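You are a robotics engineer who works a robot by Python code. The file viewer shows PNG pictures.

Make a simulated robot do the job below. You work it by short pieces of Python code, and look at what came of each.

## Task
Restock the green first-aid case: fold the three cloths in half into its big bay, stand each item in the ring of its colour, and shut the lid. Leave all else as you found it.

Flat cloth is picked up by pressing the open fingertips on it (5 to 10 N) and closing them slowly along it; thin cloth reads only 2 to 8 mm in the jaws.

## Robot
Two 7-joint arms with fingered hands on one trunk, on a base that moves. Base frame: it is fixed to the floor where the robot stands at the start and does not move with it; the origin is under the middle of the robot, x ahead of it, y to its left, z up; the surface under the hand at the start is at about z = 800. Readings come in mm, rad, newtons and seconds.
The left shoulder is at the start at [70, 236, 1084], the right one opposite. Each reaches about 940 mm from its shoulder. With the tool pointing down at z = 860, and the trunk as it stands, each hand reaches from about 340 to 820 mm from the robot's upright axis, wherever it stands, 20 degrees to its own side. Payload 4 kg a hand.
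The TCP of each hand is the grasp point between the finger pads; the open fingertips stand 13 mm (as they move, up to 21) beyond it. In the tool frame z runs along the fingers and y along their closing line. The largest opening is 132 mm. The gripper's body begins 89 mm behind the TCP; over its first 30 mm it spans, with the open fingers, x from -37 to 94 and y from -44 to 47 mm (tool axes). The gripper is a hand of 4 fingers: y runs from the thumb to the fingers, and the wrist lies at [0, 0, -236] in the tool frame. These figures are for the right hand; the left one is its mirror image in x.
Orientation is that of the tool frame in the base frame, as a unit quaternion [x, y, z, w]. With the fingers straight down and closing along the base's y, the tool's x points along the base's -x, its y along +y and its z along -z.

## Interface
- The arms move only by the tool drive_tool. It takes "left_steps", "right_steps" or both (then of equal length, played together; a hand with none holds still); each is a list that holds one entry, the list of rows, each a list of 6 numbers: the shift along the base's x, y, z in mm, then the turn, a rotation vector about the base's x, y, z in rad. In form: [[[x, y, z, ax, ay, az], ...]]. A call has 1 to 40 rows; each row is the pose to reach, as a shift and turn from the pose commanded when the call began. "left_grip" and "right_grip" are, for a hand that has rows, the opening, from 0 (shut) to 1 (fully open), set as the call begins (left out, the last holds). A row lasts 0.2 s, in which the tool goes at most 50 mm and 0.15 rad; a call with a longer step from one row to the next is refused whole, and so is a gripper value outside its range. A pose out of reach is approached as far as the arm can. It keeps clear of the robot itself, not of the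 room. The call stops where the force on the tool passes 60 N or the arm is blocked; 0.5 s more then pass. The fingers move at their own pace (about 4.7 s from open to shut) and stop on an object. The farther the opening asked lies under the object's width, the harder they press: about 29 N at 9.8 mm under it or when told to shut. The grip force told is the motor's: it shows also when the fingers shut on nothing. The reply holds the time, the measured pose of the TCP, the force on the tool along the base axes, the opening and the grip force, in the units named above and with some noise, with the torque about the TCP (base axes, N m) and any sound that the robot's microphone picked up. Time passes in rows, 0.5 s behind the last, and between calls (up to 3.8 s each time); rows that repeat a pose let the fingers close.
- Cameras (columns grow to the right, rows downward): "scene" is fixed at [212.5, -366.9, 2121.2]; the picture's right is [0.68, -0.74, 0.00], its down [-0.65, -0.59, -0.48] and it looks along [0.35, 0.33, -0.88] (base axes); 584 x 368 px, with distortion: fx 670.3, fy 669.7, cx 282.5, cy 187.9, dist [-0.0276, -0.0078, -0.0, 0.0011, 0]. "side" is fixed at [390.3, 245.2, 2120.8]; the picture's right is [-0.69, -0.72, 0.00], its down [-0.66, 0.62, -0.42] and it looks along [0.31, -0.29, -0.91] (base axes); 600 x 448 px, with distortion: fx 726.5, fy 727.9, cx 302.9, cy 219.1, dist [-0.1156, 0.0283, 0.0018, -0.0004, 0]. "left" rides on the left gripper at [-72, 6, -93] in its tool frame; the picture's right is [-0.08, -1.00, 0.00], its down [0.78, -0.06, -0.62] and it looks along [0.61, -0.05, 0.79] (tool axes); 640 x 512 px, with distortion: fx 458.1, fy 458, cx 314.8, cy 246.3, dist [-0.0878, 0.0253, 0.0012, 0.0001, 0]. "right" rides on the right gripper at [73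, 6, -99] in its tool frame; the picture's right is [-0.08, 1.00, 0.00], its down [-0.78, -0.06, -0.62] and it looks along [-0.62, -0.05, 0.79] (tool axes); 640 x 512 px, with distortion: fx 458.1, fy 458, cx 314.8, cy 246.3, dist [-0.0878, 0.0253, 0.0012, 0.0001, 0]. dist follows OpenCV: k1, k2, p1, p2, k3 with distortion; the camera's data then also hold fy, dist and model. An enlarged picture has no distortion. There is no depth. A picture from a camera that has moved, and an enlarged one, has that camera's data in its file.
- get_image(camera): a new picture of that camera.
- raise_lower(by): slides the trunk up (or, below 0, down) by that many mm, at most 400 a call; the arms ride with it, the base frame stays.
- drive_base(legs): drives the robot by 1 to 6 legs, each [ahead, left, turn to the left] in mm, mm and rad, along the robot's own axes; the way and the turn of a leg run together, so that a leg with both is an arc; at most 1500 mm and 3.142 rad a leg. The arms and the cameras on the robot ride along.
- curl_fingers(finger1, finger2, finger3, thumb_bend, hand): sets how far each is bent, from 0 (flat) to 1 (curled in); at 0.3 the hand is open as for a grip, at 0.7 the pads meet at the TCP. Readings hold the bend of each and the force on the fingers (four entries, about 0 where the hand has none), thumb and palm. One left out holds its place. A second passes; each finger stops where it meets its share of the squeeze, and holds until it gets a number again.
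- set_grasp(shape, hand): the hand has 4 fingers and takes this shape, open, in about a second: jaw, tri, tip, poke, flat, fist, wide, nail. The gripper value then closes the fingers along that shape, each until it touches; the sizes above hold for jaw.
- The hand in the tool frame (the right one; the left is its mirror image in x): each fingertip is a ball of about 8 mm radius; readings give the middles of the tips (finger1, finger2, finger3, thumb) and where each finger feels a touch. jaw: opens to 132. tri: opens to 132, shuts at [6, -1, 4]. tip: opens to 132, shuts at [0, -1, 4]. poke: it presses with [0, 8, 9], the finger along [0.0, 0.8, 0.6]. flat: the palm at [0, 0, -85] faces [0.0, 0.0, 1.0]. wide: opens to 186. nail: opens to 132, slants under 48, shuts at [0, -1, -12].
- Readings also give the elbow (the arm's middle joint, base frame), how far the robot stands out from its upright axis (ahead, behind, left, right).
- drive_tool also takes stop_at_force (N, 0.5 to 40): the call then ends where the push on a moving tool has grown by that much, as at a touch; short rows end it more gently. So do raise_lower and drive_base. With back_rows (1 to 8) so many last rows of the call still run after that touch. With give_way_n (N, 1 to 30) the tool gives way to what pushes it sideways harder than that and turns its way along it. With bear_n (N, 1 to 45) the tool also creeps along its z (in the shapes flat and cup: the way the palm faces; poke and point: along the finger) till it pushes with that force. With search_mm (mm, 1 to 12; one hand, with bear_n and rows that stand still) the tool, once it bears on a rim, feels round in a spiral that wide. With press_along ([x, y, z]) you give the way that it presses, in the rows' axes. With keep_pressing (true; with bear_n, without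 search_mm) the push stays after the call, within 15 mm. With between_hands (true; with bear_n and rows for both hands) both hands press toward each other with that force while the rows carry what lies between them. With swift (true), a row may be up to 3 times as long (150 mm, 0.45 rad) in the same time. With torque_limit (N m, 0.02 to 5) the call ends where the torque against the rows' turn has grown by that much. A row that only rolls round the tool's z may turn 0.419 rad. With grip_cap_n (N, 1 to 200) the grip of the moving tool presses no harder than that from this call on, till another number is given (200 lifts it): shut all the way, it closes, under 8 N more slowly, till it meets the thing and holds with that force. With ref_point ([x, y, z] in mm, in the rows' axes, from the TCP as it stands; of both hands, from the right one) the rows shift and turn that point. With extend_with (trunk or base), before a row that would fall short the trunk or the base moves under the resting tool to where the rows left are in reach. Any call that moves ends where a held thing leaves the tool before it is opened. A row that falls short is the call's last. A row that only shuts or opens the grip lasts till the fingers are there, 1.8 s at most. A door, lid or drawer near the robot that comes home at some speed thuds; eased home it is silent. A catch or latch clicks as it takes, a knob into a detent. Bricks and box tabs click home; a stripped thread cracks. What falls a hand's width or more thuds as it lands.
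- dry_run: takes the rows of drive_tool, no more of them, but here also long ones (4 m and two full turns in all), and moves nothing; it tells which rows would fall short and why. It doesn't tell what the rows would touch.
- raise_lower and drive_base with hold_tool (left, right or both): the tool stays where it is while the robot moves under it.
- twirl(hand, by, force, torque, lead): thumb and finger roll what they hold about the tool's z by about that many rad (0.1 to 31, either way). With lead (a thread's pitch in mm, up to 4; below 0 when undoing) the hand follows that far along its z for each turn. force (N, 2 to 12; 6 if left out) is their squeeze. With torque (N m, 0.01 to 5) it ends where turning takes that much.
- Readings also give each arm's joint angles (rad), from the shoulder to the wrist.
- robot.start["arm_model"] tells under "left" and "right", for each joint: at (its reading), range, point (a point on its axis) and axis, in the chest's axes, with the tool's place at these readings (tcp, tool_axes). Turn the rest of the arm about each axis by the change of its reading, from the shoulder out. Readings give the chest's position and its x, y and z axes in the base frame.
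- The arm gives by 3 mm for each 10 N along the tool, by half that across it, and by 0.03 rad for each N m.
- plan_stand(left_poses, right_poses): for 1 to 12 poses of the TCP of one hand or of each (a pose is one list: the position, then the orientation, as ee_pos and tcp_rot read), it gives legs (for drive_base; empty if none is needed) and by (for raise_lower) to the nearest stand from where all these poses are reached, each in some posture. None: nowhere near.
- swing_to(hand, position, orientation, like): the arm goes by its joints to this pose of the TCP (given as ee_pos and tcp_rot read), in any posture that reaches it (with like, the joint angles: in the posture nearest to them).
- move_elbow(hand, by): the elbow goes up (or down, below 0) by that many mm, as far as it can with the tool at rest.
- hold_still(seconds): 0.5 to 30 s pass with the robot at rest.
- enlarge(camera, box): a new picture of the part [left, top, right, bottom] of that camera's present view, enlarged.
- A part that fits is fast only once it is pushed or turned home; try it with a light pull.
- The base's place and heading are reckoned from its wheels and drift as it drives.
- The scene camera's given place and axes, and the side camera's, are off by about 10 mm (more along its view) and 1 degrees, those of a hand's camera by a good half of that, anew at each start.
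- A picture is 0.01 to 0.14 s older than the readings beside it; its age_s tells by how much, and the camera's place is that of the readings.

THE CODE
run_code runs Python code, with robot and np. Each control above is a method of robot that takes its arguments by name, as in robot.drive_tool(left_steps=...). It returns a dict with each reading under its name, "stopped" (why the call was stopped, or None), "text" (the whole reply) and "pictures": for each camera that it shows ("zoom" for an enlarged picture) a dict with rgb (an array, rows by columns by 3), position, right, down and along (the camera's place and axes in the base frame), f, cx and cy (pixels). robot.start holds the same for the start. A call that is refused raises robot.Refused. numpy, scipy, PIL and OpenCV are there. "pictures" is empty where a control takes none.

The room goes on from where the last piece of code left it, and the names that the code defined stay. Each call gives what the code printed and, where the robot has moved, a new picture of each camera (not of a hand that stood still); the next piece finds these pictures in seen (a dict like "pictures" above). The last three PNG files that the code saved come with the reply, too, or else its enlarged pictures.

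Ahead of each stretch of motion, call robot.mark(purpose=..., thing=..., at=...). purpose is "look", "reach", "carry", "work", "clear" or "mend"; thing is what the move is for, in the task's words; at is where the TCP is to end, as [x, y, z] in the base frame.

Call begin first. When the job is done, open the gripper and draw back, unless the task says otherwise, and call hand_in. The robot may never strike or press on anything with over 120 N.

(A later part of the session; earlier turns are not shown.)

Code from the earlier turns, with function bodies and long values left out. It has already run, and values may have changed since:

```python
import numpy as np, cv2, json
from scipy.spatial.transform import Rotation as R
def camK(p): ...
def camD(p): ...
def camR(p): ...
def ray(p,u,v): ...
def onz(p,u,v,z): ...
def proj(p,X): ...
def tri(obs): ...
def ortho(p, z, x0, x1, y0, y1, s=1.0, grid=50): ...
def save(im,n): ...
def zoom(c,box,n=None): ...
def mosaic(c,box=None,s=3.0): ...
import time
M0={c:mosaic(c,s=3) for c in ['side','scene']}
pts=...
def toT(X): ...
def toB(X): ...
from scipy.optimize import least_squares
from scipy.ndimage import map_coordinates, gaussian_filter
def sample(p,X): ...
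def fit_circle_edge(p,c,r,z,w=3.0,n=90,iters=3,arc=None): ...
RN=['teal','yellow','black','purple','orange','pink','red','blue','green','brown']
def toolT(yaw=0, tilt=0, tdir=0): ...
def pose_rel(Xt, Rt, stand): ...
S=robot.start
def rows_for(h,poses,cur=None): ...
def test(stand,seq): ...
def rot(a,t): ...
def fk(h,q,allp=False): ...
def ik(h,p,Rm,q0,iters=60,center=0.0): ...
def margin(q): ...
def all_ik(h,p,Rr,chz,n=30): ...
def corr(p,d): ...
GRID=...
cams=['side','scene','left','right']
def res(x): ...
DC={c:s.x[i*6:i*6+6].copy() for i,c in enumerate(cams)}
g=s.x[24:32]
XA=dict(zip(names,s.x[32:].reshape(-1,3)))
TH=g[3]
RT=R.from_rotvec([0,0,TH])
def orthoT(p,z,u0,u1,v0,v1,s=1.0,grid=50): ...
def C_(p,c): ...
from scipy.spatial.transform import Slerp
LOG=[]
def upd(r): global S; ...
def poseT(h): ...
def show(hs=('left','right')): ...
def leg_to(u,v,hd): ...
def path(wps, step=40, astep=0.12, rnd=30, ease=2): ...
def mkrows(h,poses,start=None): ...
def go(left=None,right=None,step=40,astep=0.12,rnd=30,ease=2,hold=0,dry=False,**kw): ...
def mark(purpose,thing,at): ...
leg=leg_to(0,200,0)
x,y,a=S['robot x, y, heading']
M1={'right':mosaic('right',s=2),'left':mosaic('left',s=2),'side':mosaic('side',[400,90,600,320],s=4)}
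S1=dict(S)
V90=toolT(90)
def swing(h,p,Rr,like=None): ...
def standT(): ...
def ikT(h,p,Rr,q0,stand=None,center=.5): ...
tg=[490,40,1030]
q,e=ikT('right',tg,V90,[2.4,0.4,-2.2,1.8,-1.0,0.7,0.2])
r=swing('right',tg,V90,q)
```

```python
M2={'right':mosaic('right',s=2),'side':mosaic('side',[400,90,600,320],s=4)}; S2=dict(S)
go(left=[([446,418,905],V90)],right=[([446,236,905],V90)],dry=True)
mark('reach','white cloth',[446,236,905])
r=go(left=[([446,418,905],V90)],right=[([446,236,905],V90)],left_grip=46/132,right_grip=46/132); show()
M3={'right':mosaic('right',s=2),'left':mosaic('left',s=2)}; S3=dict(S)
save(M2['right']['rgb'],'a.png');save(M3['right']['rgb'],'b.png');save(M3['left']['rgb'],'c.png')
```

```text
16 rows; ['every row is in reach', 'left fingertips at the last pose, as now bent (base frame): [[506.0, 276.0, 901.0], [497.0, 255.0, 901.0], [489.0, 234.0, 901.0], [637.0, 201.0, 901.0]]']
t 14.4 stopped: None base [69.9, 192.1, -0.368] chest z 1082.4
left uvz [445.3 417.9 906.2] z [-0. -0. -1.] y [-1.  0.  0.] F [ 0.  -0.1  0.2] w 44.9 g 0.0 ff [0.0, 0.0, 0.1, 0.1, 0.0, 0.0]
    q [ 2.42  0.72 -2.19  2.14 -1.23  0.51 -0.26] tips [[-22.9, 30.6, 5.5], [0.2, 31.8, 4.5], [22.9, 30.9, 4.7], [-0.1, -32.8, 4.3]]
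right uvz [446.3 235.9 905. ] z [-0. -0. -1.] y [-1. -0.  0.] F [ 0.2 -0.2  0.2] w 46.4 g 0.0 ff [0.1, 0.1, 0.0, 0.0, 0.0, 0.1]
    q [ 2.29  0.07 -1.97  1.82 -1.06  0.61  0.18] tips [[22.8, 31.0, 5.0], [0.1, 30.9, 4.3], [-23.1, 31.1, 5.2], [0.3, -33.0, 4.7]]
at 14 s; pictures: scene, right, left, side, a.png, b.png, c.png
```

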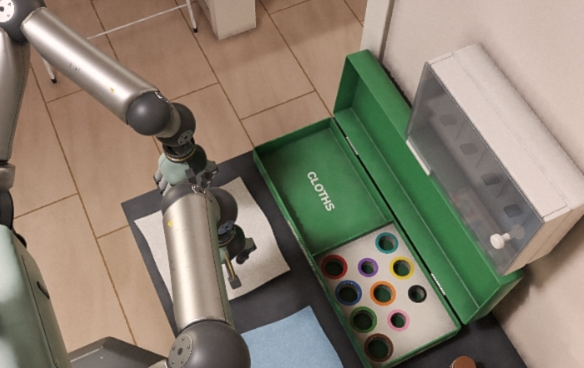

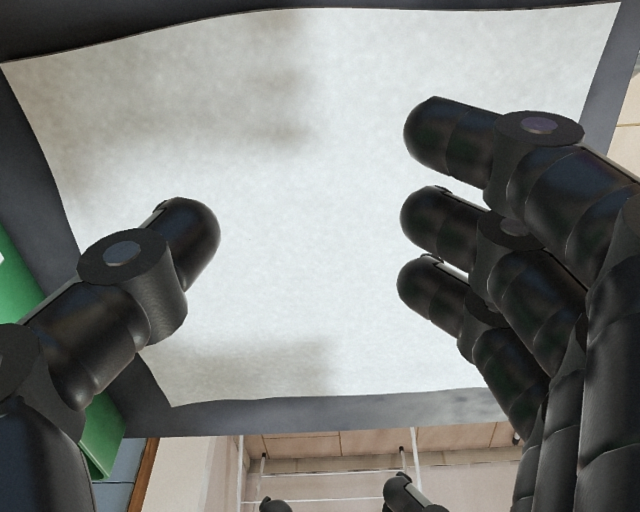

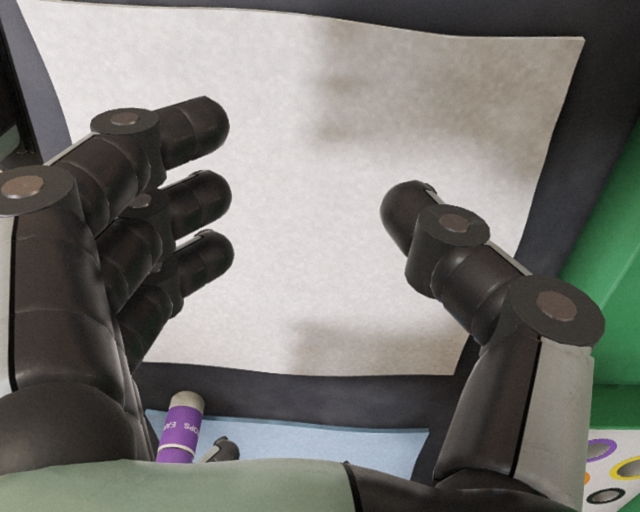

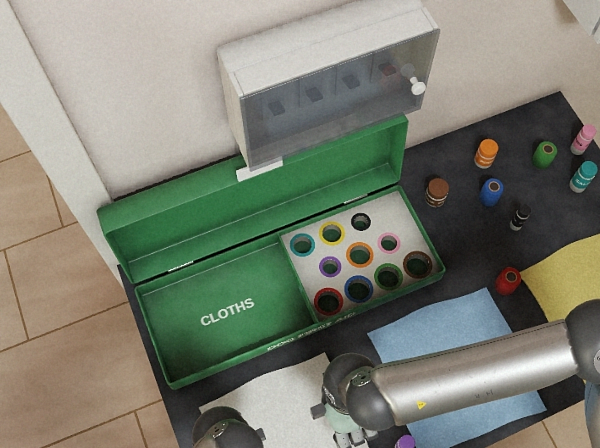

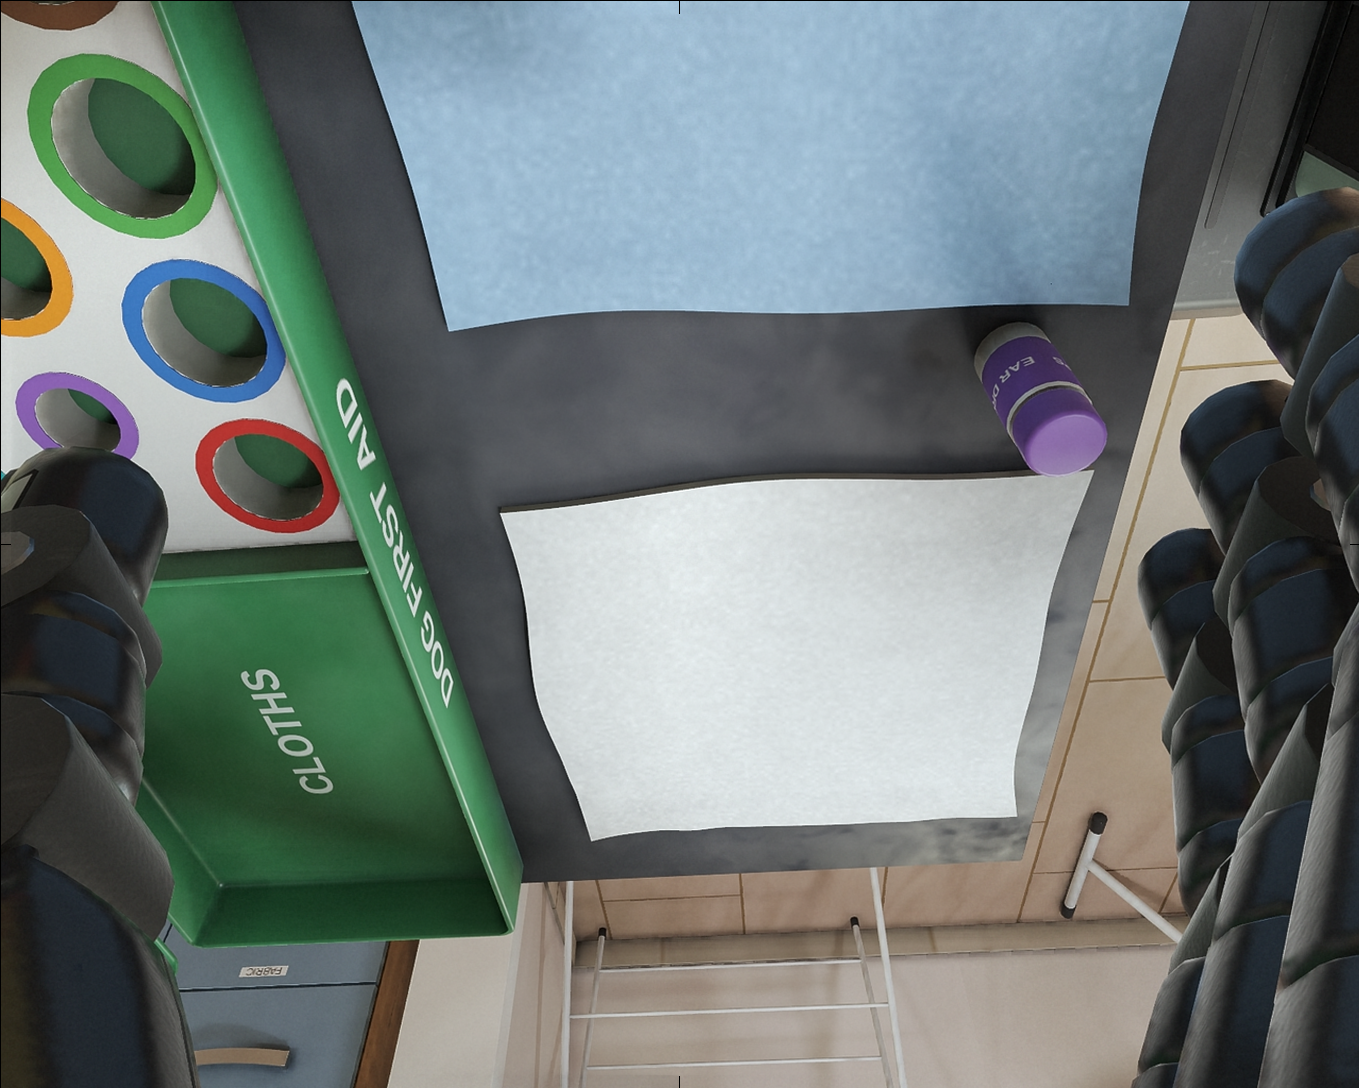

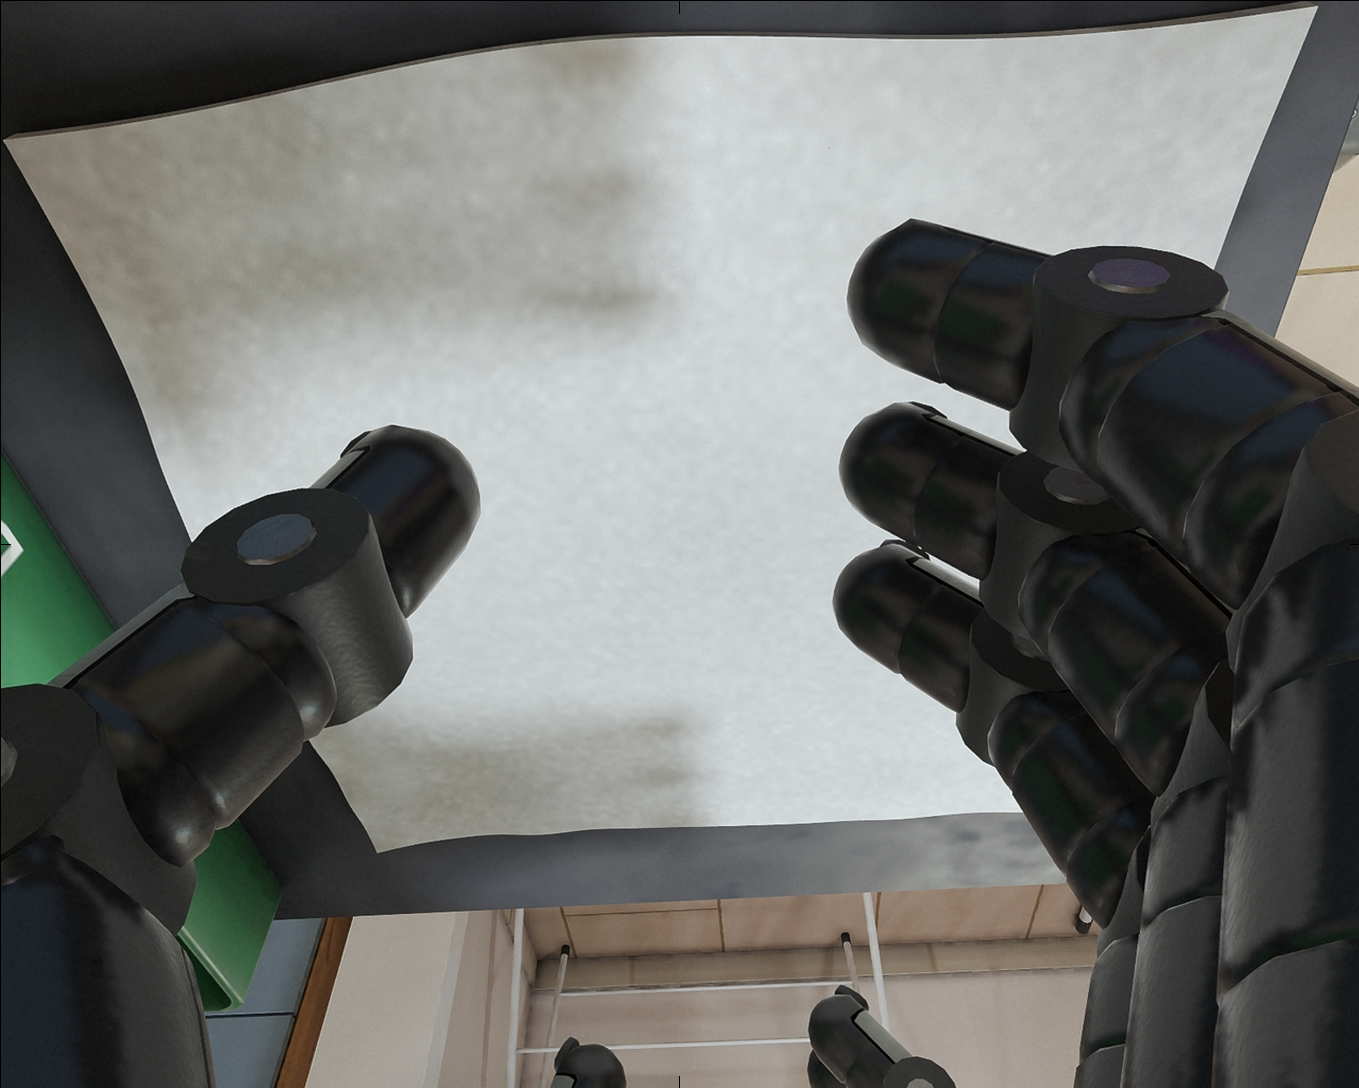

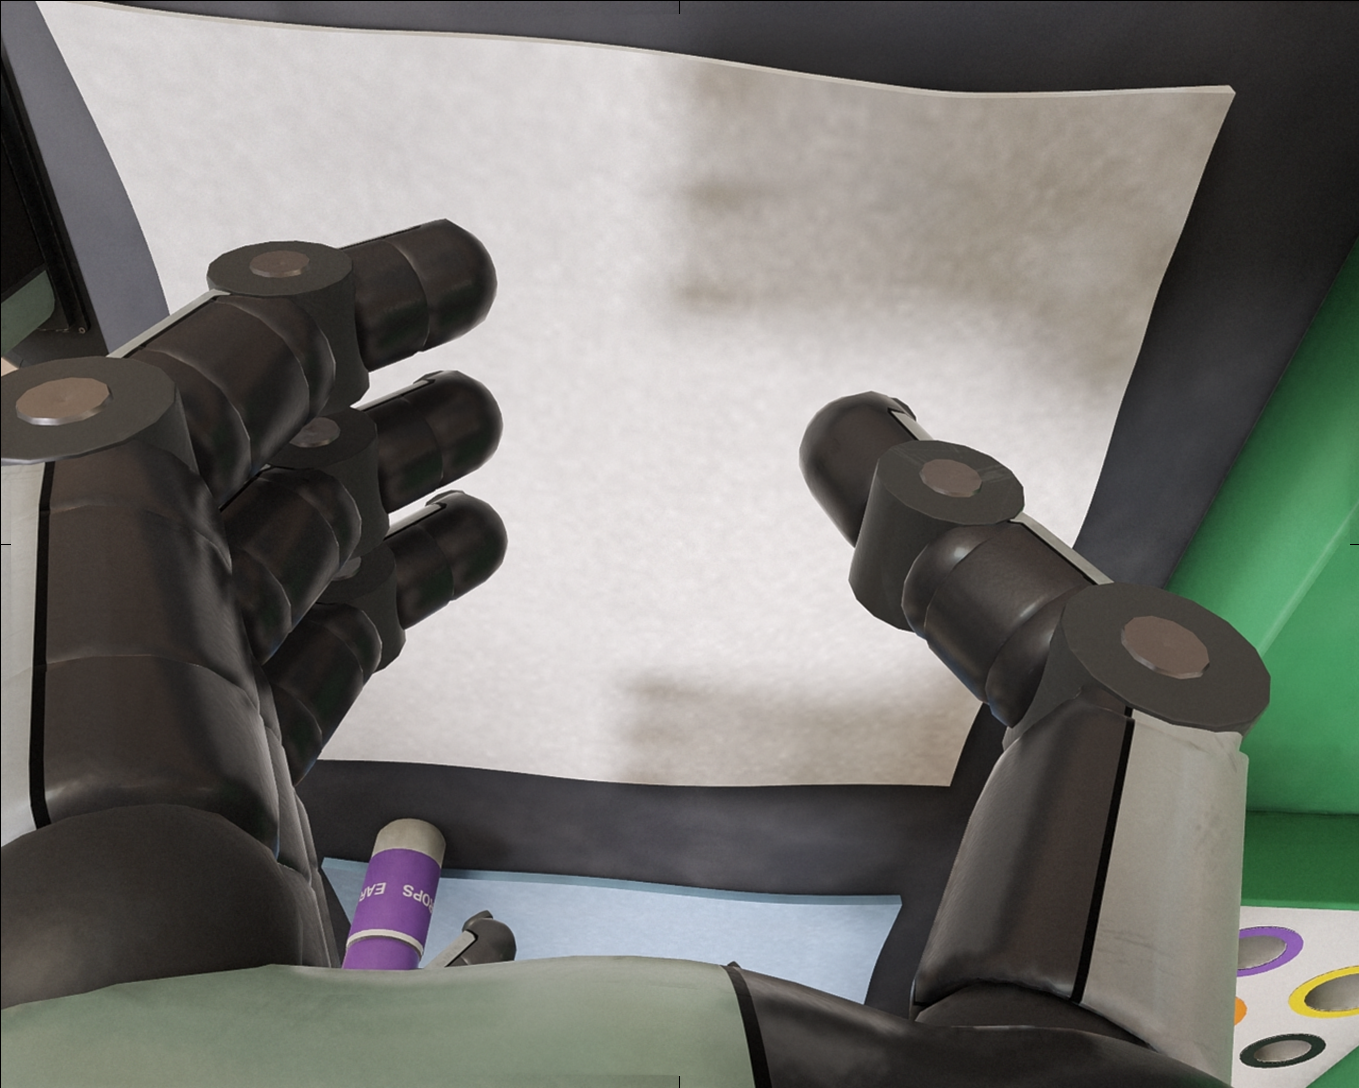

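```python
def toolpose(Sx,h): return np.array(Sx[h+'_ee_pos'],float),R.from_quat(Sx[h+'_tcp_rot'])
def tipsB(Sx,h):
    p,Rr=toolpose(Sx,h); return p+Rr.apply(np.array(Sx[h+'_fingertips']))
def fit_tip(p,c,r,a0,a1):
    g=p['rgb'].astype(np.float32).mean(2); th=np.radians(np.linspace(a0,a1,40)); rr=np.arange(r-30,r+30,.5)
    U=c[0]+np.outer(np.cos(th),rr); V=c[1]+np.outer(np.sin(th),rr)
    Sg=map_coordinates(g,[V,U],order=1); k=np.gradient(gaussian_filter(Sg,(0,2)),axis=1).argmax(1)
    Q=np.stack([U[np.arange(40),k],V[np.arange(40),k]],1); D=np.array([ray(p,*q)[1] for q in Q])
    f=lambda a:np.arccos(D@ray(p,a[0],a[1])[1])*p['f']-a[2]
    s=least_squares(f,[c[0],c[1],r],loss='cauchy',f_scale=1); return s.x,np.abs(s.fun).mean()
TIPO={}
for h,gs in (('right',[((920,295),72,120,250),((902,465),62,120,250),((890,598),56,120,250),((410,497),68,-110,30)]),('left',[((428,285),68,-70,70),((445,428),58,-70,70),((458,542),50,-70,70),((865,455),63,150,280)])):
    T=tipsB(S3,h); TIPO[h]=[]
    for i,g_ in enumerate(gs):
        a,e=fit_tip(M3[h],*g_); TIPO[h].append(a)
        print(h,i,a,round(e,2),'told',proj(M3[h],T[i])[0],'corr',proj(C_(M3[h],h),T[i])[0],'radius mm',a[2]/M3[h]['f']*np.linalg.norm(T[i]-M3[h]['position']))
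```

```text
right 0 [917.59 294.88  65.04] 0.33 told [921.2  309.28] corr [937.25 340.96] radius mm 8.259561147455724
right 1 [901.26 467.03  59.2 ] 0.4 told [906.11 469.07] corr [919.8  504.76] radius mm 8.210872304281102
right 2 [888.1  601.4   52.92] 0.26 told [893.72 592.53] corr [905.53 629.75] radius mm 8.213754722385126
right 3 [403.06 501.33  71.84] 0.59 told [437.   495.58] corr [430.08 530.08] radius mm 10.207295820146225
left 0 [437.02 280.43  54.21] 0.45 told [415.62 317.96] corr [420.36 306.92] radius mm 6.695457819644307
left 1 [449.01 424.06  50.09] 0.34 told [421.11 483.44] corr [425.26 463.85] radius mm 6.800897674094996
left 2 [458.63 541.2   45.86] 0.34 told [441.45 608.77] corr [444.26 584.11] radius mm 6.947803672622828
left 3 [862.1  455.4   60.56] 0.52 told [907.56 512.63] corr [884.02 489.55] radius mm 8.387290272387485
at 14 s; pictures: none, as the robot has not moved
```

```python
def subcorner(p,uv,w=5):
    g=cv2.cvtColor(p['rgb'],cv2.COLOR_RGB2GRAY); c=np.array([[uv]],np.float32)
    cv2.cornerSubPix(g,c,(w,w),(-1,-1),(3,30,0.01)); c=c[0,0]
    return tuple(c) if np.hypot(*(c-uv))<3 else uv
RR={'teal':24.5,'yellow':25.5,'black':19.4,'purple':21.5,'orange':26.5,'pink':22.5,'red':27.5,'blue':27.5,'green':27.5,'brown':28.5}
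def ring_obs(p,uv,k):
    X=onz(p,*uv,827); C,r,q=fit_circle_edge(p,X,RR[k],827); return tuple(proj(p,C)[0]),r,q
PICS={'side0':(M0['side'],'side',0),'scene0':(M0['scene'],'scene',0),'left0':(M0['left'],'left',0),'right0':(M0['right'],'right',0),
 'right1':(M1['right'],'right',1),'left1':(M1['left'],'left',1),'right2':(M2['right'],'right',1),'right3':(M3['right'],'right',1),'left3':(M3['left'],'left',1)}
OBS={k:{c+'0':uv for c,uv in o.items()} for k,o in pts.items()}
def add(pic,d):
    for k,uv in d.items():
        if k in RN:
            uv,r,q=ring_obs(C_(*PICS[pic][:2]),uv,k); print(pic,k,np.round(uv,1),round(r,1),round(q,2))
        OBS.setdefault(k,{})[pic]=uv
add('right1',{'brown':(1071,422),'pink':(1117,538),'yFL':(591,221),'bFR':(789,207),'tabFR':(166,800),'caseFR':(995,376),'caseBR':(945,723),'brownTop':(803,688),'orangeTop':(531,769),'lidBR':(948,750)})
add('right2',{'green':(120,146),'blue':(204,330),'red':(267,476),'bFL':(449,331),'bNL':(1129,305),'wFR':(500,513),'wNR':(1092,471),'wFL':(591,841),'wNL':(1017,817),'tabNL':(1021,860),'caseFL':(510,930),'caseBL':(197,945),'purpleTop':(1068,443)})
add('right3',{'wFR':(4,140),'wNR':(1317,7),'wFL':(377,853)})
add('left3',{'wFL':(1235,93),'wFR':(951,786),'bFL':(901,904),'black':(1283,1051)})
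save(M1['left']['rgb'],'a.png')
```

```text
right1 brown [1069.7  422.2] 28.5 0.91
right1 pink [1115.8  539.1] 22.7 0.82
right2 green [124. 151.] 27.6 0.93
right2 blue [204.7 334.2] 27.5 0.91
right2 red [268.1 478.1] 27.4 0.9
left3 black [1281.6 1050.9] 19.1 0.72
at 14 s; pictures: a.png
```

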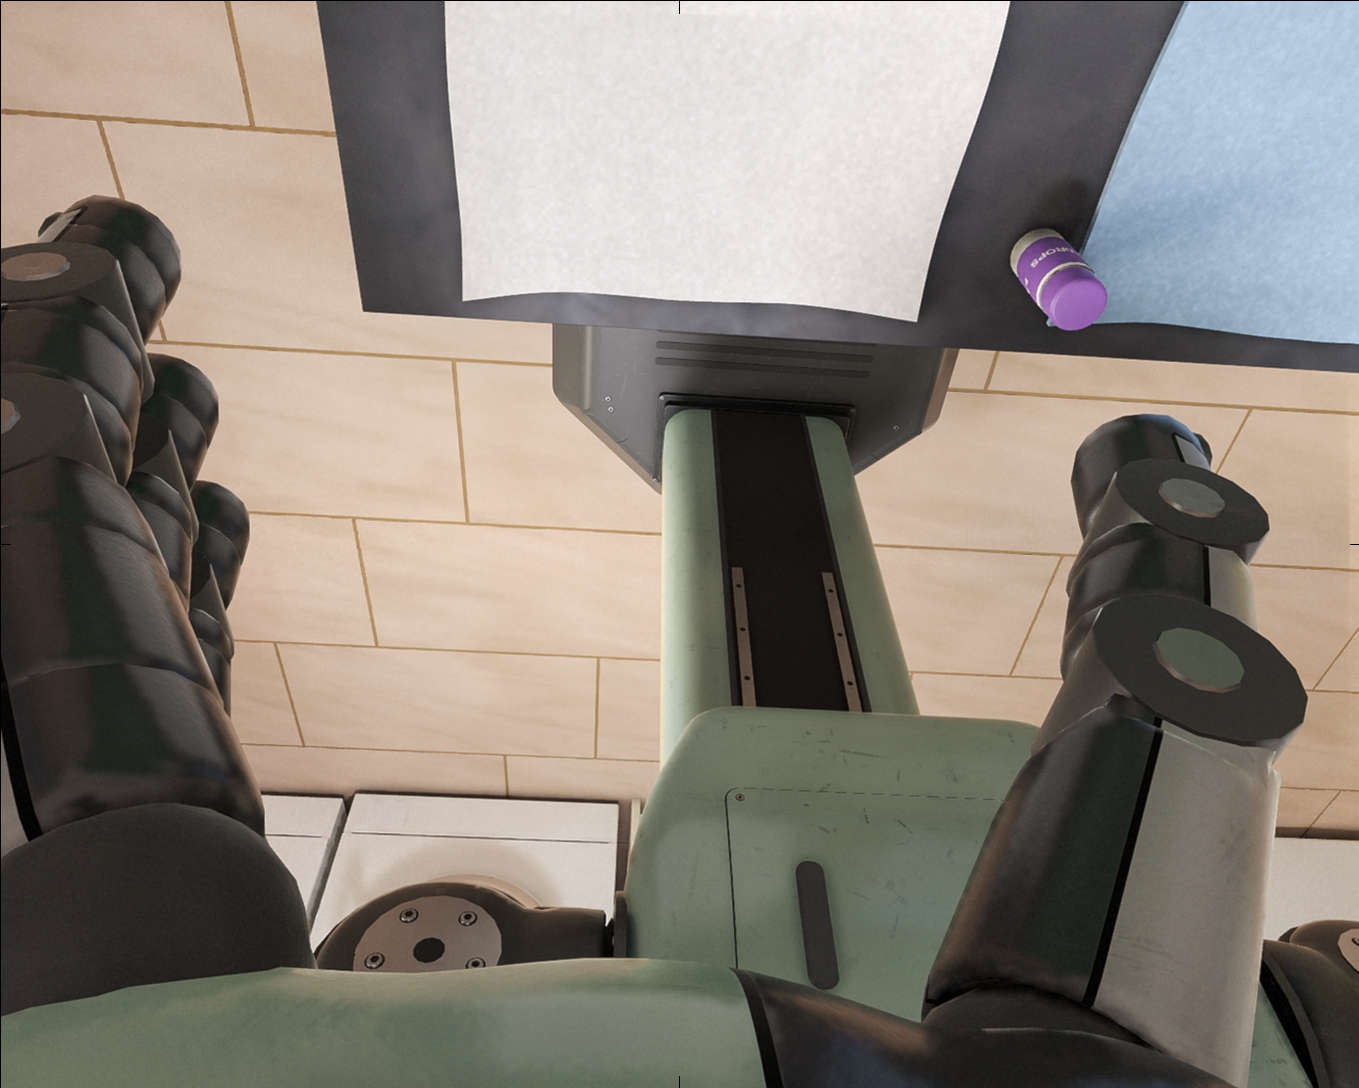

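```python
add('left1',{'tabNL':(363,311),'wNL':(463,301),'wNR':(917,321),'purpleTop':(1079,303)})
OBS.pop('tabFL',None)
PS={'left0':robot.start,'right0':robot.start,'right1':S1,'left1':S1,'right2':S2,'right3':S3,'left3':S3}
def moved(p,center,d):
    Rr=R.from_rotvec(d[3:6]); q=dict(p); q['position']=center+Rr.apply(p['position']-center)+d[:3]
    for k in ['right','down','along']: q[k]=Rr.apply(p[k])
    return q
def nomtips(h,w):
    sx=1 if h=='right' else -1
    return np.array([[23*sx,w/2+8,5],[0,w/2+8,4.7],[-23*sx,w/2+8,5],[0,-w/2-9.9,4.1]])
def BA():
    global DC,XA,GG,PE,SE
    names=list(OBS); hp=[k for k in PICS if PICS[k][1] in('left','right')]; nst=max(v[2] for v in PICS.values())
    X0=np.array([XA[k] if k in XA else tri([(C_(*PICS[c][:2]),*uv) for c,uv in OBS[k].items()])[0] for k in names])
    n1=24+10; n2=n1+6*len(hp); n3=n2+3*nst
    def res(x):
        D=dict(zip(cams,x[:24].reshape(4,6))); g=x[24:n1]; E=dict(zip(hp,x[n1:n2].reshape(-1,6))); B=np.vstack([np.zeros(3),x[n2:n3].reshape(-1,3)]); X=x[n3:].reshape(-1,3); r=[]
        for i,c in enumerate(cams): r+=list(D[c]/(np.array([7,7,14,.012,.012,.012]) if i<2 else np.array([4,4,9,.008,.008,.008])))
        r+=list((B[1:]/[4,4,.005]).ravel())
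        for k,(p,c,st) in PICS.items():
            q=corr(p,D[c])
            if k in E:
                q=moved(q,np.array(PS[k][c+'_ee_pos']),E[k]); r+=list(E[k]/[2,2,2,.004,.004,.004])
                q=moved(q,np.array(PS[k]['robot x, y, heading'][:2]+[0]),np.array([B[st,0],B[st,1],0,0,0,B[st,2]]))
            js=[j for j,nm in enumerate(names) if k in OBS[nm]]
            uv=np.array([OBS[names[j]][k] for j in js]); sg=np.array([0.5 if names[j] in RN else 1.5 if names[j][0] in 'wbyt' and 'Top' not in names[j] else 3 for j in js])
            r+=list(((proj(q,X[js])-uv)/sg[:,None]).ravel())
        for h in ('left','right'):
            q=corr(M3[h],D[h]); p,Rr=toolpose(S3,h); T=p+Rr.apply(nomtips(h,46)); o=np.array(TIPO[h])
            r+=list(((proj(q,T)-o[:,:2])/3).ravel()); r+=list((q['f']*np.array([g[8]]*3+[g[9]])/np.linalg.norm(T-q['position'],axis=1)-o[:,2])/1)
        for j,k in enumerate(names):
            if k in RN:
                a,b=GRID[k]; r+=list((X[j]-(g[:3]+rot([0,0,1],g[3])@[a*g[4],b*g[5],0]))/0.1)
            if k[0] in 'wby' and k[1] in 'FN': r.append((X[j,2]-g[6]-3.5)/1)
            if k.startswith('tab'): r.append((X[j,2]-g[6])/0.5)
            if k.startswith('case') or k.startswith('div'): r.append((X[j,2]-g[7])/1.5)
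        r.append((g[6]-800)/3)
        return np.array(r)
    x0=np.r_[np.concatenate([DC[c] for c in cams]),GG,np.zeros(6*len(hp)+3*nst),X0.ravel()]
    s=least_squares(res,x0,loss='soft_l1',x_scale='jac',max_nfev=40)
    DC={c:s.x[i*6:i*6+6].copy() for i,c in enumerate(cams)}; GG=s.x[24:n1]; XA=dict(zip(names,s.x[n3:].reshape(-1,3)))
    PE=dict(zip(hp,s.x[n1:n2].reshape(-1,6))); SE=s.x[n2:n3].reshape(-1,3)
    for c in cams: print(c,DC[c][:3],np.degrees(DC[c][3:]))
    print(GG,np.degrees(GG[3]),s.cost,'stand err',SE[:,:2],np.degrees(SE[:,2]))
    for k in hp: print(k,toT(PE[k][:3]),np.degrees(PE[k][3:]))
GG=np.r_[g,7.6,9.4]
t=time.time();BA();print(time.time()-t)
for k in XA: print(k,toT(XA[k]).round(1),end='; ')
save(orthoT(C_(M3['right'],'right'),803.5,290,640,150,530,2.5),'a.png');save(orthoT(C_(M3['left'],'left'),803.5,290,640,150,530,2.5),'b.png')
```

```text
side [-0.59  2.86  3.29] [-0.1   0.02  0.47]
scene [ 0.74 -2.92  8.18] [-0.06 -0.33 -0.88]
left [  1.37   9.68 -19.3 ] [ 0.11  0.24 -0.18]
right [ 2.6  -0.29  7.25] [ 0.04 -0.04 -0.18]
[670.44 -85.01 828.74  -0.37  62.09  62.03 802.63 845.14   7.8    9.66] -20.98755840809449 30.277720459919017 stand err [[-0.81 -1.  ]] [-0.15]
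left0 [ 0.21  0.17 -0.43] [ 0.06 -0.05 -0.08]
right0 [-0.15 -0.19 -0.84] [-0.12  0.13  0.14]
right1 [-0.63 -0.68 -0.19] [-0.14  0.05  0.26]
left1 [ 0.46  0.12 -0.23] [-0.03 -0.06 -0.01]
right2 [-0.4  -0.01 -0.36] [ 0.38  0.03 -0.11]
right3 [-0.24 -1.05  0.46] [-0.02  0.06 -0.19]
left3 [0.8  1.38 0.88] [-0.07 -0.03  0.19]
9.232993125915527
teal [779.8 164.7 828.7]; yellow [780.1 102.7 828.7]; black [780.4  40.6 828.7]; purple [717.8 133.4 828.7]; orange [718.1  71.4 828.8]; pink [718.5   9.3 828.7]; red [655.6 164.1 828.7]; blue [655.9 102.1 828.7]; green [656.2  40.  828.7]; brown [656.5 -22.  828.7]; wFL [568.9 454.4 807.1]; wFR [575.1 205.7 806. ]; wNR [323.4 202.4 806.5]; bFL [577.2 118.5 805.8]; bNL [325.2 128.5 805.7]; bNR [ 318.5 -120.2  806.3]; caseFL [620.  487.2 844.5]; caseBL [812.8 486.5 845.1]; caseFR [622.  -59.6 845.6]; caseBR [815.4 -57.5 845.9]; divF [623.  202.3 844.6]; divB [809.6 200.3 845.2]; lidTL [ 833.7  486.6 1050.6]; lidTR [ 837.6  -59.4 1049.1]; lidTLb [ 885.4  488.5 1045.1]; lidBL [821.7 488.3 852.6]; lidBR [819.9 -58.8 859.5]; hL [ 836.5  254.  1056.7]; hR [ 838.8  174.8 1054.3]; cabTL [ 811.5  237.9 1321.4]; cabTR [ 813.1  -60.3 1320.3]; cabBL [ 813.8  238.3 1114.8]; cabBR [ 812.5  -60.  1121. ]; cabTLw [ 904.1  237.5 1317.6]; knob [ 792.7  -30.9 1218.9]; hingeL0 [817.8 419.3 852.2]; hingeR1 [819.2  10.4 852.8]; brownTop [ 781.1 -127.6  848.9]; orangeTop [ 819.1 -261.8  858.1]; purpleTop [363.9 147.  865.3]; wNL [317.1 450.9 806.6]; tabNL [304.9 506.7 802.4]; tabFR [ 906.8 -509.8  802.6]; bFR [ 570.1 -130.8  806.3]; yFL [ 569.3 -203.2  806.5]; yNL [ 318.2 -209.2  806.1];
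at 14 s; pictures: a.png, b.png
```

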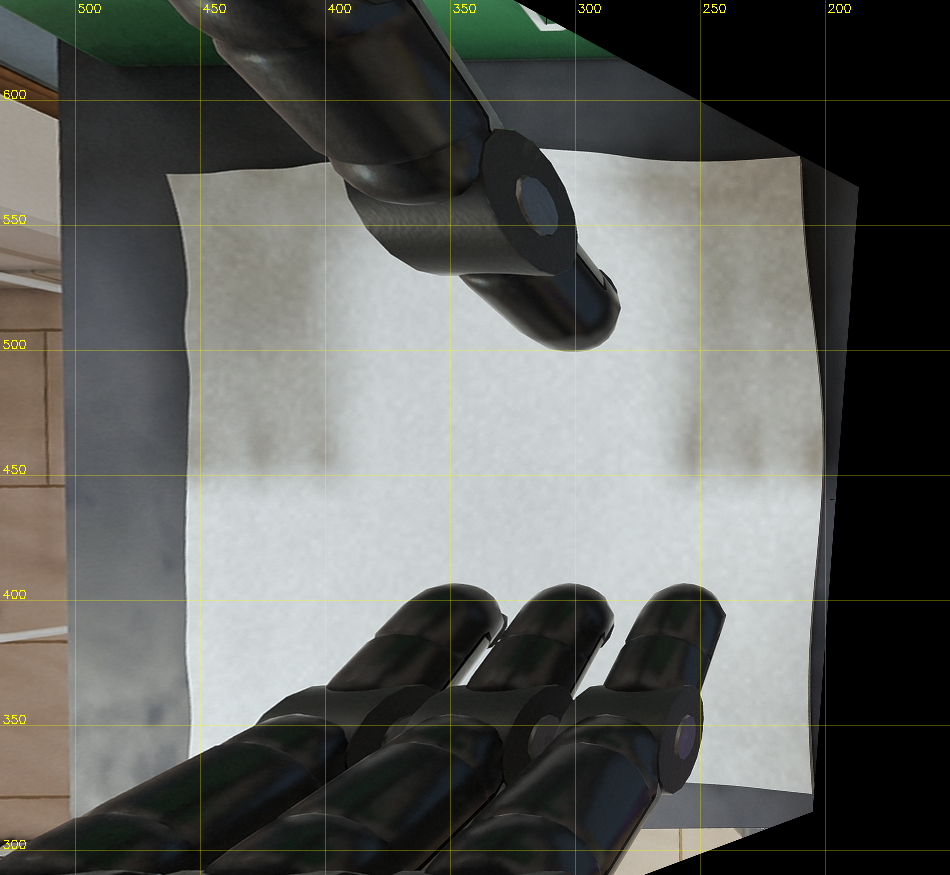

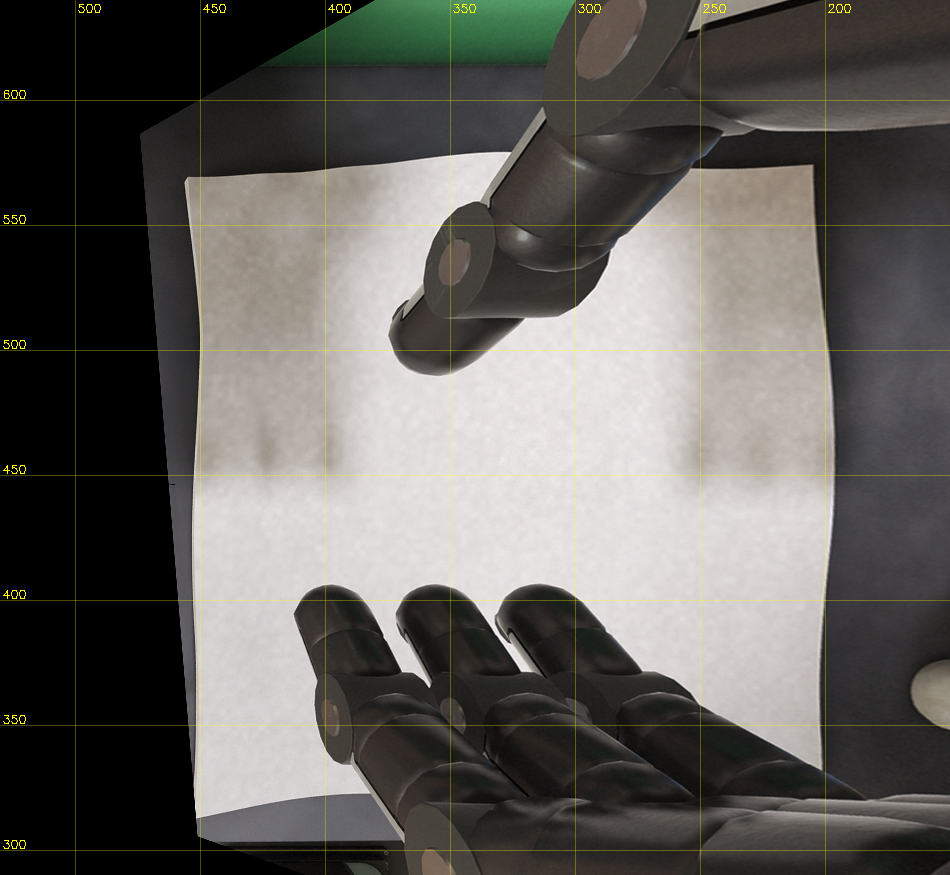

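```python
mark('reach','white cloth',[449.5,234,818])
r=go(left=[([444.5,418,824],V90)],right=[([449.5,234,824],V90)],step=30)
def still(n,hs=('left','right'),**kw):
    r=upd(robot.drive_tool(**{h+'_steps':[[[0.]*6]*n] for h in hs},**kw))
    if r['stopped']: print('STOPPED',r['stopped'])
    return r
show()
r=still(5,bear_n=7); show(); print(r['text'])
```

```text
t 15.7 stopped: None base [69.9, 192.1, -0.368] chest z 1084.1
left uvz [443.5 418.7 823.4] z [-0.  0. -1.] y [-1.  0.  0.] F [0.  0.  0.3] w 44.9 g 0.0 ff [0.1, 0.1, 0.0, 0.0, 0.0, 0.0]
    q [ 2.22  0.73 -2.21  2.17 -1.16  0.28 -0.22] tips [[-22.9, 30.6, 5.5], [0.2, 31.8, 4.5], [22.9, 30.9, 4.7], [-0.1, -32.8, 4.3]]
right uvz [449.7 234.1 823. ] z [-0. -0. -1.] y [-1. -0.  0.] F [ 0.1 -0.1  0.4] w 46.4 g 0.0 ff [0.1, 0.0, 0.0, 0.1, 0.0, 0.1]
    q [ 2.14  0.04 -2.06  1.84 -0.98  0.43  0.21] tips [[22.8, 31.0, 5.0], [0.1, 30.9, 4.3], [-23.1, 31.1, 5.2], [0.3, -33.0, 4.7]]
t 17.2 stopped: None base [69.9, 192.1, -0.368] chest z 1084.1
left uvz [444.2 418.1 817.4] z [-0.  0. -1.] y [-1.  0.  0.] F [-0.4  0.8  6.7] w 46.9 g 0.1 ff [0.0, 0.0, 0.0, 0.1, 0.0, 0.1]
    q [ 2.2   0.72 -2.22  2.16 -1.16  0.27 -0.23] tips [[-22.9, 30.6, 5.5], [0.2, 31.8, 4.5], [22.9, 30.9, 4.7], [0.1, -32.8, 2.9]]
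right uvz [449.3 234.1 816.5] z [-0. -0. -1.] y [-1. -0.  0.] F [ 0.2 -0.2  5.8] w 46.2 g 0.0 ff [0.0, 0.0, 0.0, 0.0, 0.1, 0.0]
    q [ 2.13  0.04 -2.07  1.83 -0.98  0.42  0.21] tips [[22.8, 31.0, 5.0], [0.1, 30.9, 4.3], [-23.1, 31.1, 5.2], [0.3, -33.0, 4.7]]
clock: 17.2
left_ee_pos: [565.6, 228.4, 817.4]
left_tcp_rot: [-0.564, 0.826, 0.002, 0.0]
left_contact_force: [-0.1, 0.9, 6.7]
left_mean force: [0.05, 0.08, 3.55]
left_moment: [0.08, 0.06, -0.01]
left_grip_width: 46.9
left_grasp_force: 0.1
left_shape: jaw
left_bend: [0.56, 0.56, 0.56, 0.55]
left_finger forces: [0.0, 0.0, 0.0, 0.1, 0.0, 0.1]
left_fingertips: [[-22.9, 30.6, 5.5], [0.2, 31.8, 4.5], [22.9, 30.9, 4.7], [0.1, -32.8, 2.9]]
left_joint angles: [2.201, 0.724, -2.218, 2.162, -1.155, 0.272, -0.227]
left_elbow: [519.2, 492.9, 1231.9]
right_ee_pos: [503.6, 55.1, 816.5]
right_tcp_rot: [-0.565, 0.825, 0.0, -0.001]
right_contact_force: [0.1, -0.2, 5.8]
right_mean force: [0.15, 0.04, 2.78]
right_moment: [0.03, 0.07, 0.0]
right_grip_width: 46.2
right_grasp_force: 0.0
right_shape: jaw
right_bend: [0.56, 0.56, 0.56, 0.56]
right_finger forces: [0.0, 0.0, 0.0, 0.0, 0.1, 0.0]
right_fingertips: [[22.8, 31.0, 5.0], [0.1, 30.9, 4.3], [-23.1, 31.1, 5.2], [0.3, -33.0, 4.7]]
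right_joint angles: [2.128, 0.037, -2.066, 1.831, -0.977, 0.422, 0.208]
right_elbow: [340.0, -154.1, 1255.9]
left joints allow a turn about the tool's z of: [2.793, -3.142]
right joints allow a turn about the tool's z of: [2.967, -3.491]
trunk travel left (down, up): [-563.0, 377.0]
robot x, y, heading: [69.9, 192.1, -0.368]
stands out: [520.0, 290.0, 530.0, 310.0]
chest position: [75.8, 187.5, 1084.1]
chest axes: [[0.9311, -0.3646, -0.0026], [0.3646, 0.9311, -0.0009], [0.0028, -0.0001, 1.0]]
at 17 s; pictures: scene, right, left, side
```

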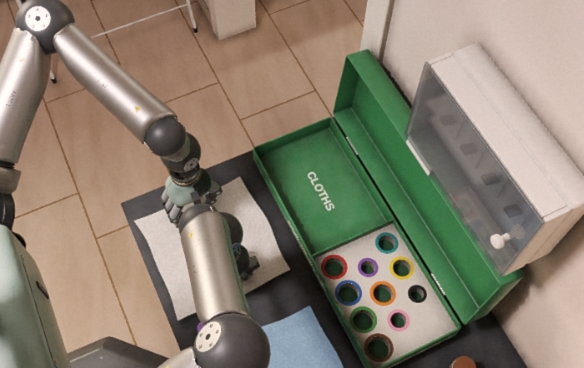

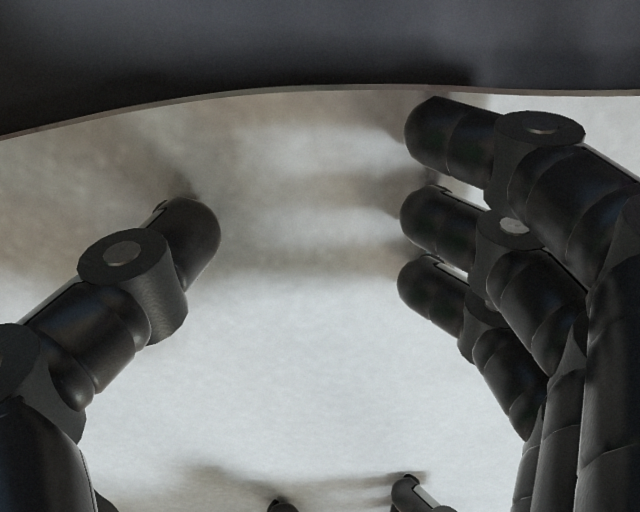

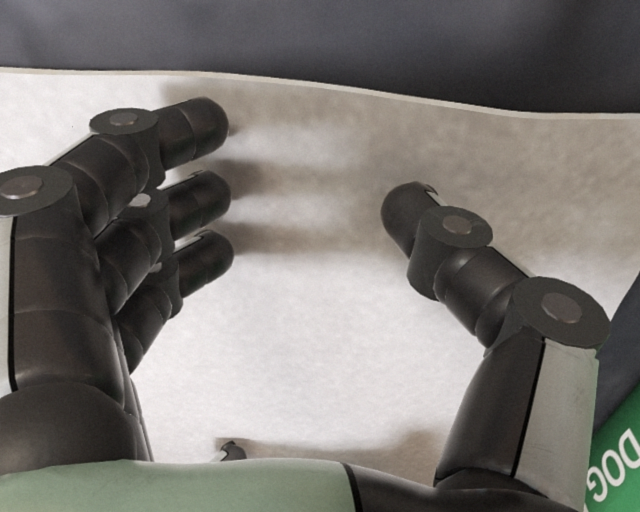

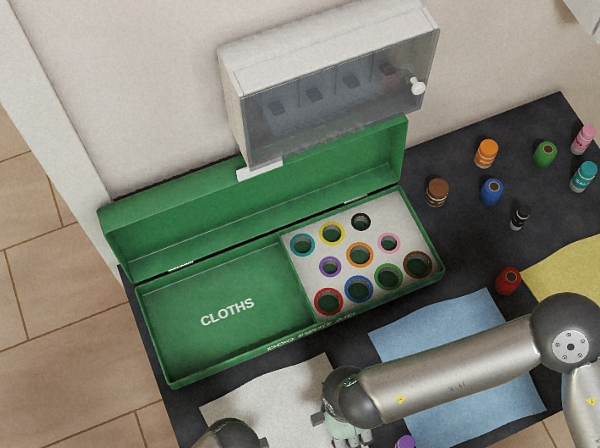

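```python
mark('work','white cloth',[449.5,234,817])
r=still(9,bear_n=7,left_grip=0,right_grip=0); show()
```

```text
t 22.2 stopped: None base [69.9, 192.1, -0.368] chest z 1084.1
left uvz [443.6 416.8 817.5] z [ 0. -0. -1.] y [-1.  0. -0.] F [-0.5 -2.6  7.1] w 5.5 g 28.8 ff [0.0, 0.0, 0.0, 0.1, 0.0, 0.1]
    q [ 2.2   0.73 -2.22  2.17 -1.15  0.27 -0.23] tips [[-22.3, -5.9, 2.8], [0.3, 7.7, 4.9], [23.1, 0.0, 4.0], [-0.2, -13.4, 0.6]]
right uvz [448.4 234.7 816. ] z [-0.  0. -1.] y [-1.   -0.01  0.  ] F [-1.7  2.9  6.5] w 6.1 g 28.8 ff [0.0, 0.0, 0.0, 0.0, 0.0, 0.0]
    q [ 2.13  0.04 -2.06  1.83 -0.98  0.42  0.2 ] tips [[23.5, 3.3, 2.5], [-0.2, 17.8, 3.7], [-22.7, 6.8, 3.7], [0.6, -3.4, -0.7]]
at 22 s; pictures: scene, right, left, side
```

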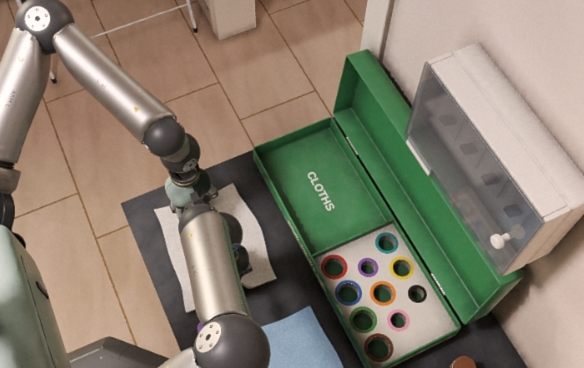

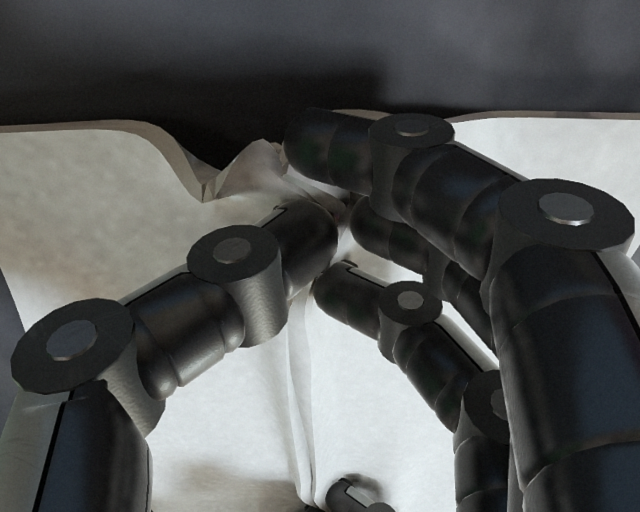

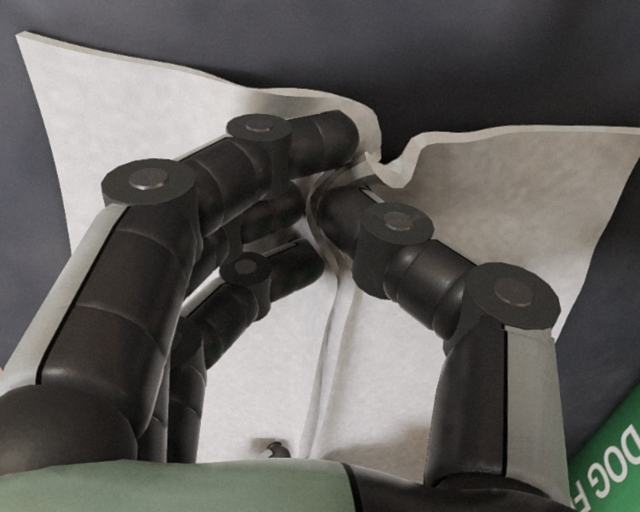

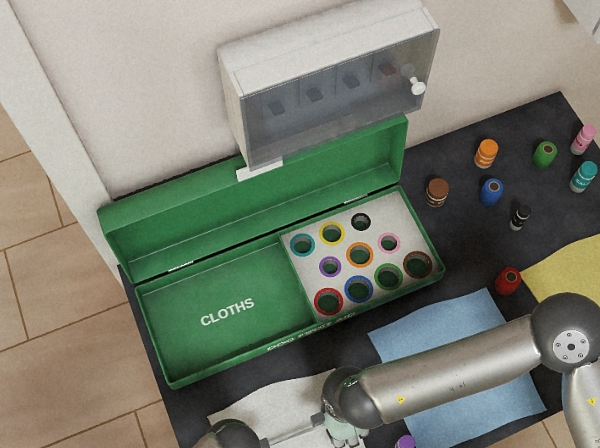

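```python
mark('carry','white cloth',[455,238,965])
r=go(left=[([444,415.5,850],V90),([452,419,965],V90)],right=[([448.4,236.5,850],V90),([452,240,965],V90)],step=20,ease=3); show()
A={c:mosaic(c,s=1.5) for c in ('left','right')}
save(A['left']['rgb'],'a.png');save(A['right']['rgb'],'b.png')
p=zoom('scene',[110,130,310,330],'c.png')
```

```text
t 24.9 stopped: None base [69.8, 192.1, -0.368] chest z 1083.2
left uvz [453.  419.3 961. ] z [-0. -0. -1.] y [-1.  0.  0.] F [-0.7 -3.5 -0.6] w 0.1 g 29.0 ff [0.0, 0.0, 0.0, 0.0, 0.0, 0.0]
    q [ 2.52  0.69 -2.18  2.06 -1.29  0.64 -0.33] tips [[-23.8, -14.1, -2.3], [0.8, 11.5, 6.2], [22.6, -0.6, 4.3], [0.3, -5.0, -1.0]]
right uvz [453.1 240.8 961.7] z [-0.  0. -1.] y [-1.  0.  0.] F [ 0.1  3.4 -0.1] w 5.0 g 28.9 ff [0.1, 0.0, 0.0, 0.1, 0.0, 0.0]
    q [ 2.38  0.07 -1.95  1.73 -1.11  0.74  0.12] tips [[23.5, 2.5, 3.1], [-0.5, 17.7, 4.7], [-23.6, 4.2, 3.9], [0.6, -3.4, -0.7]]
at 26 s; pictures: scene, right, left, side, a.png, b.png, c.png
```

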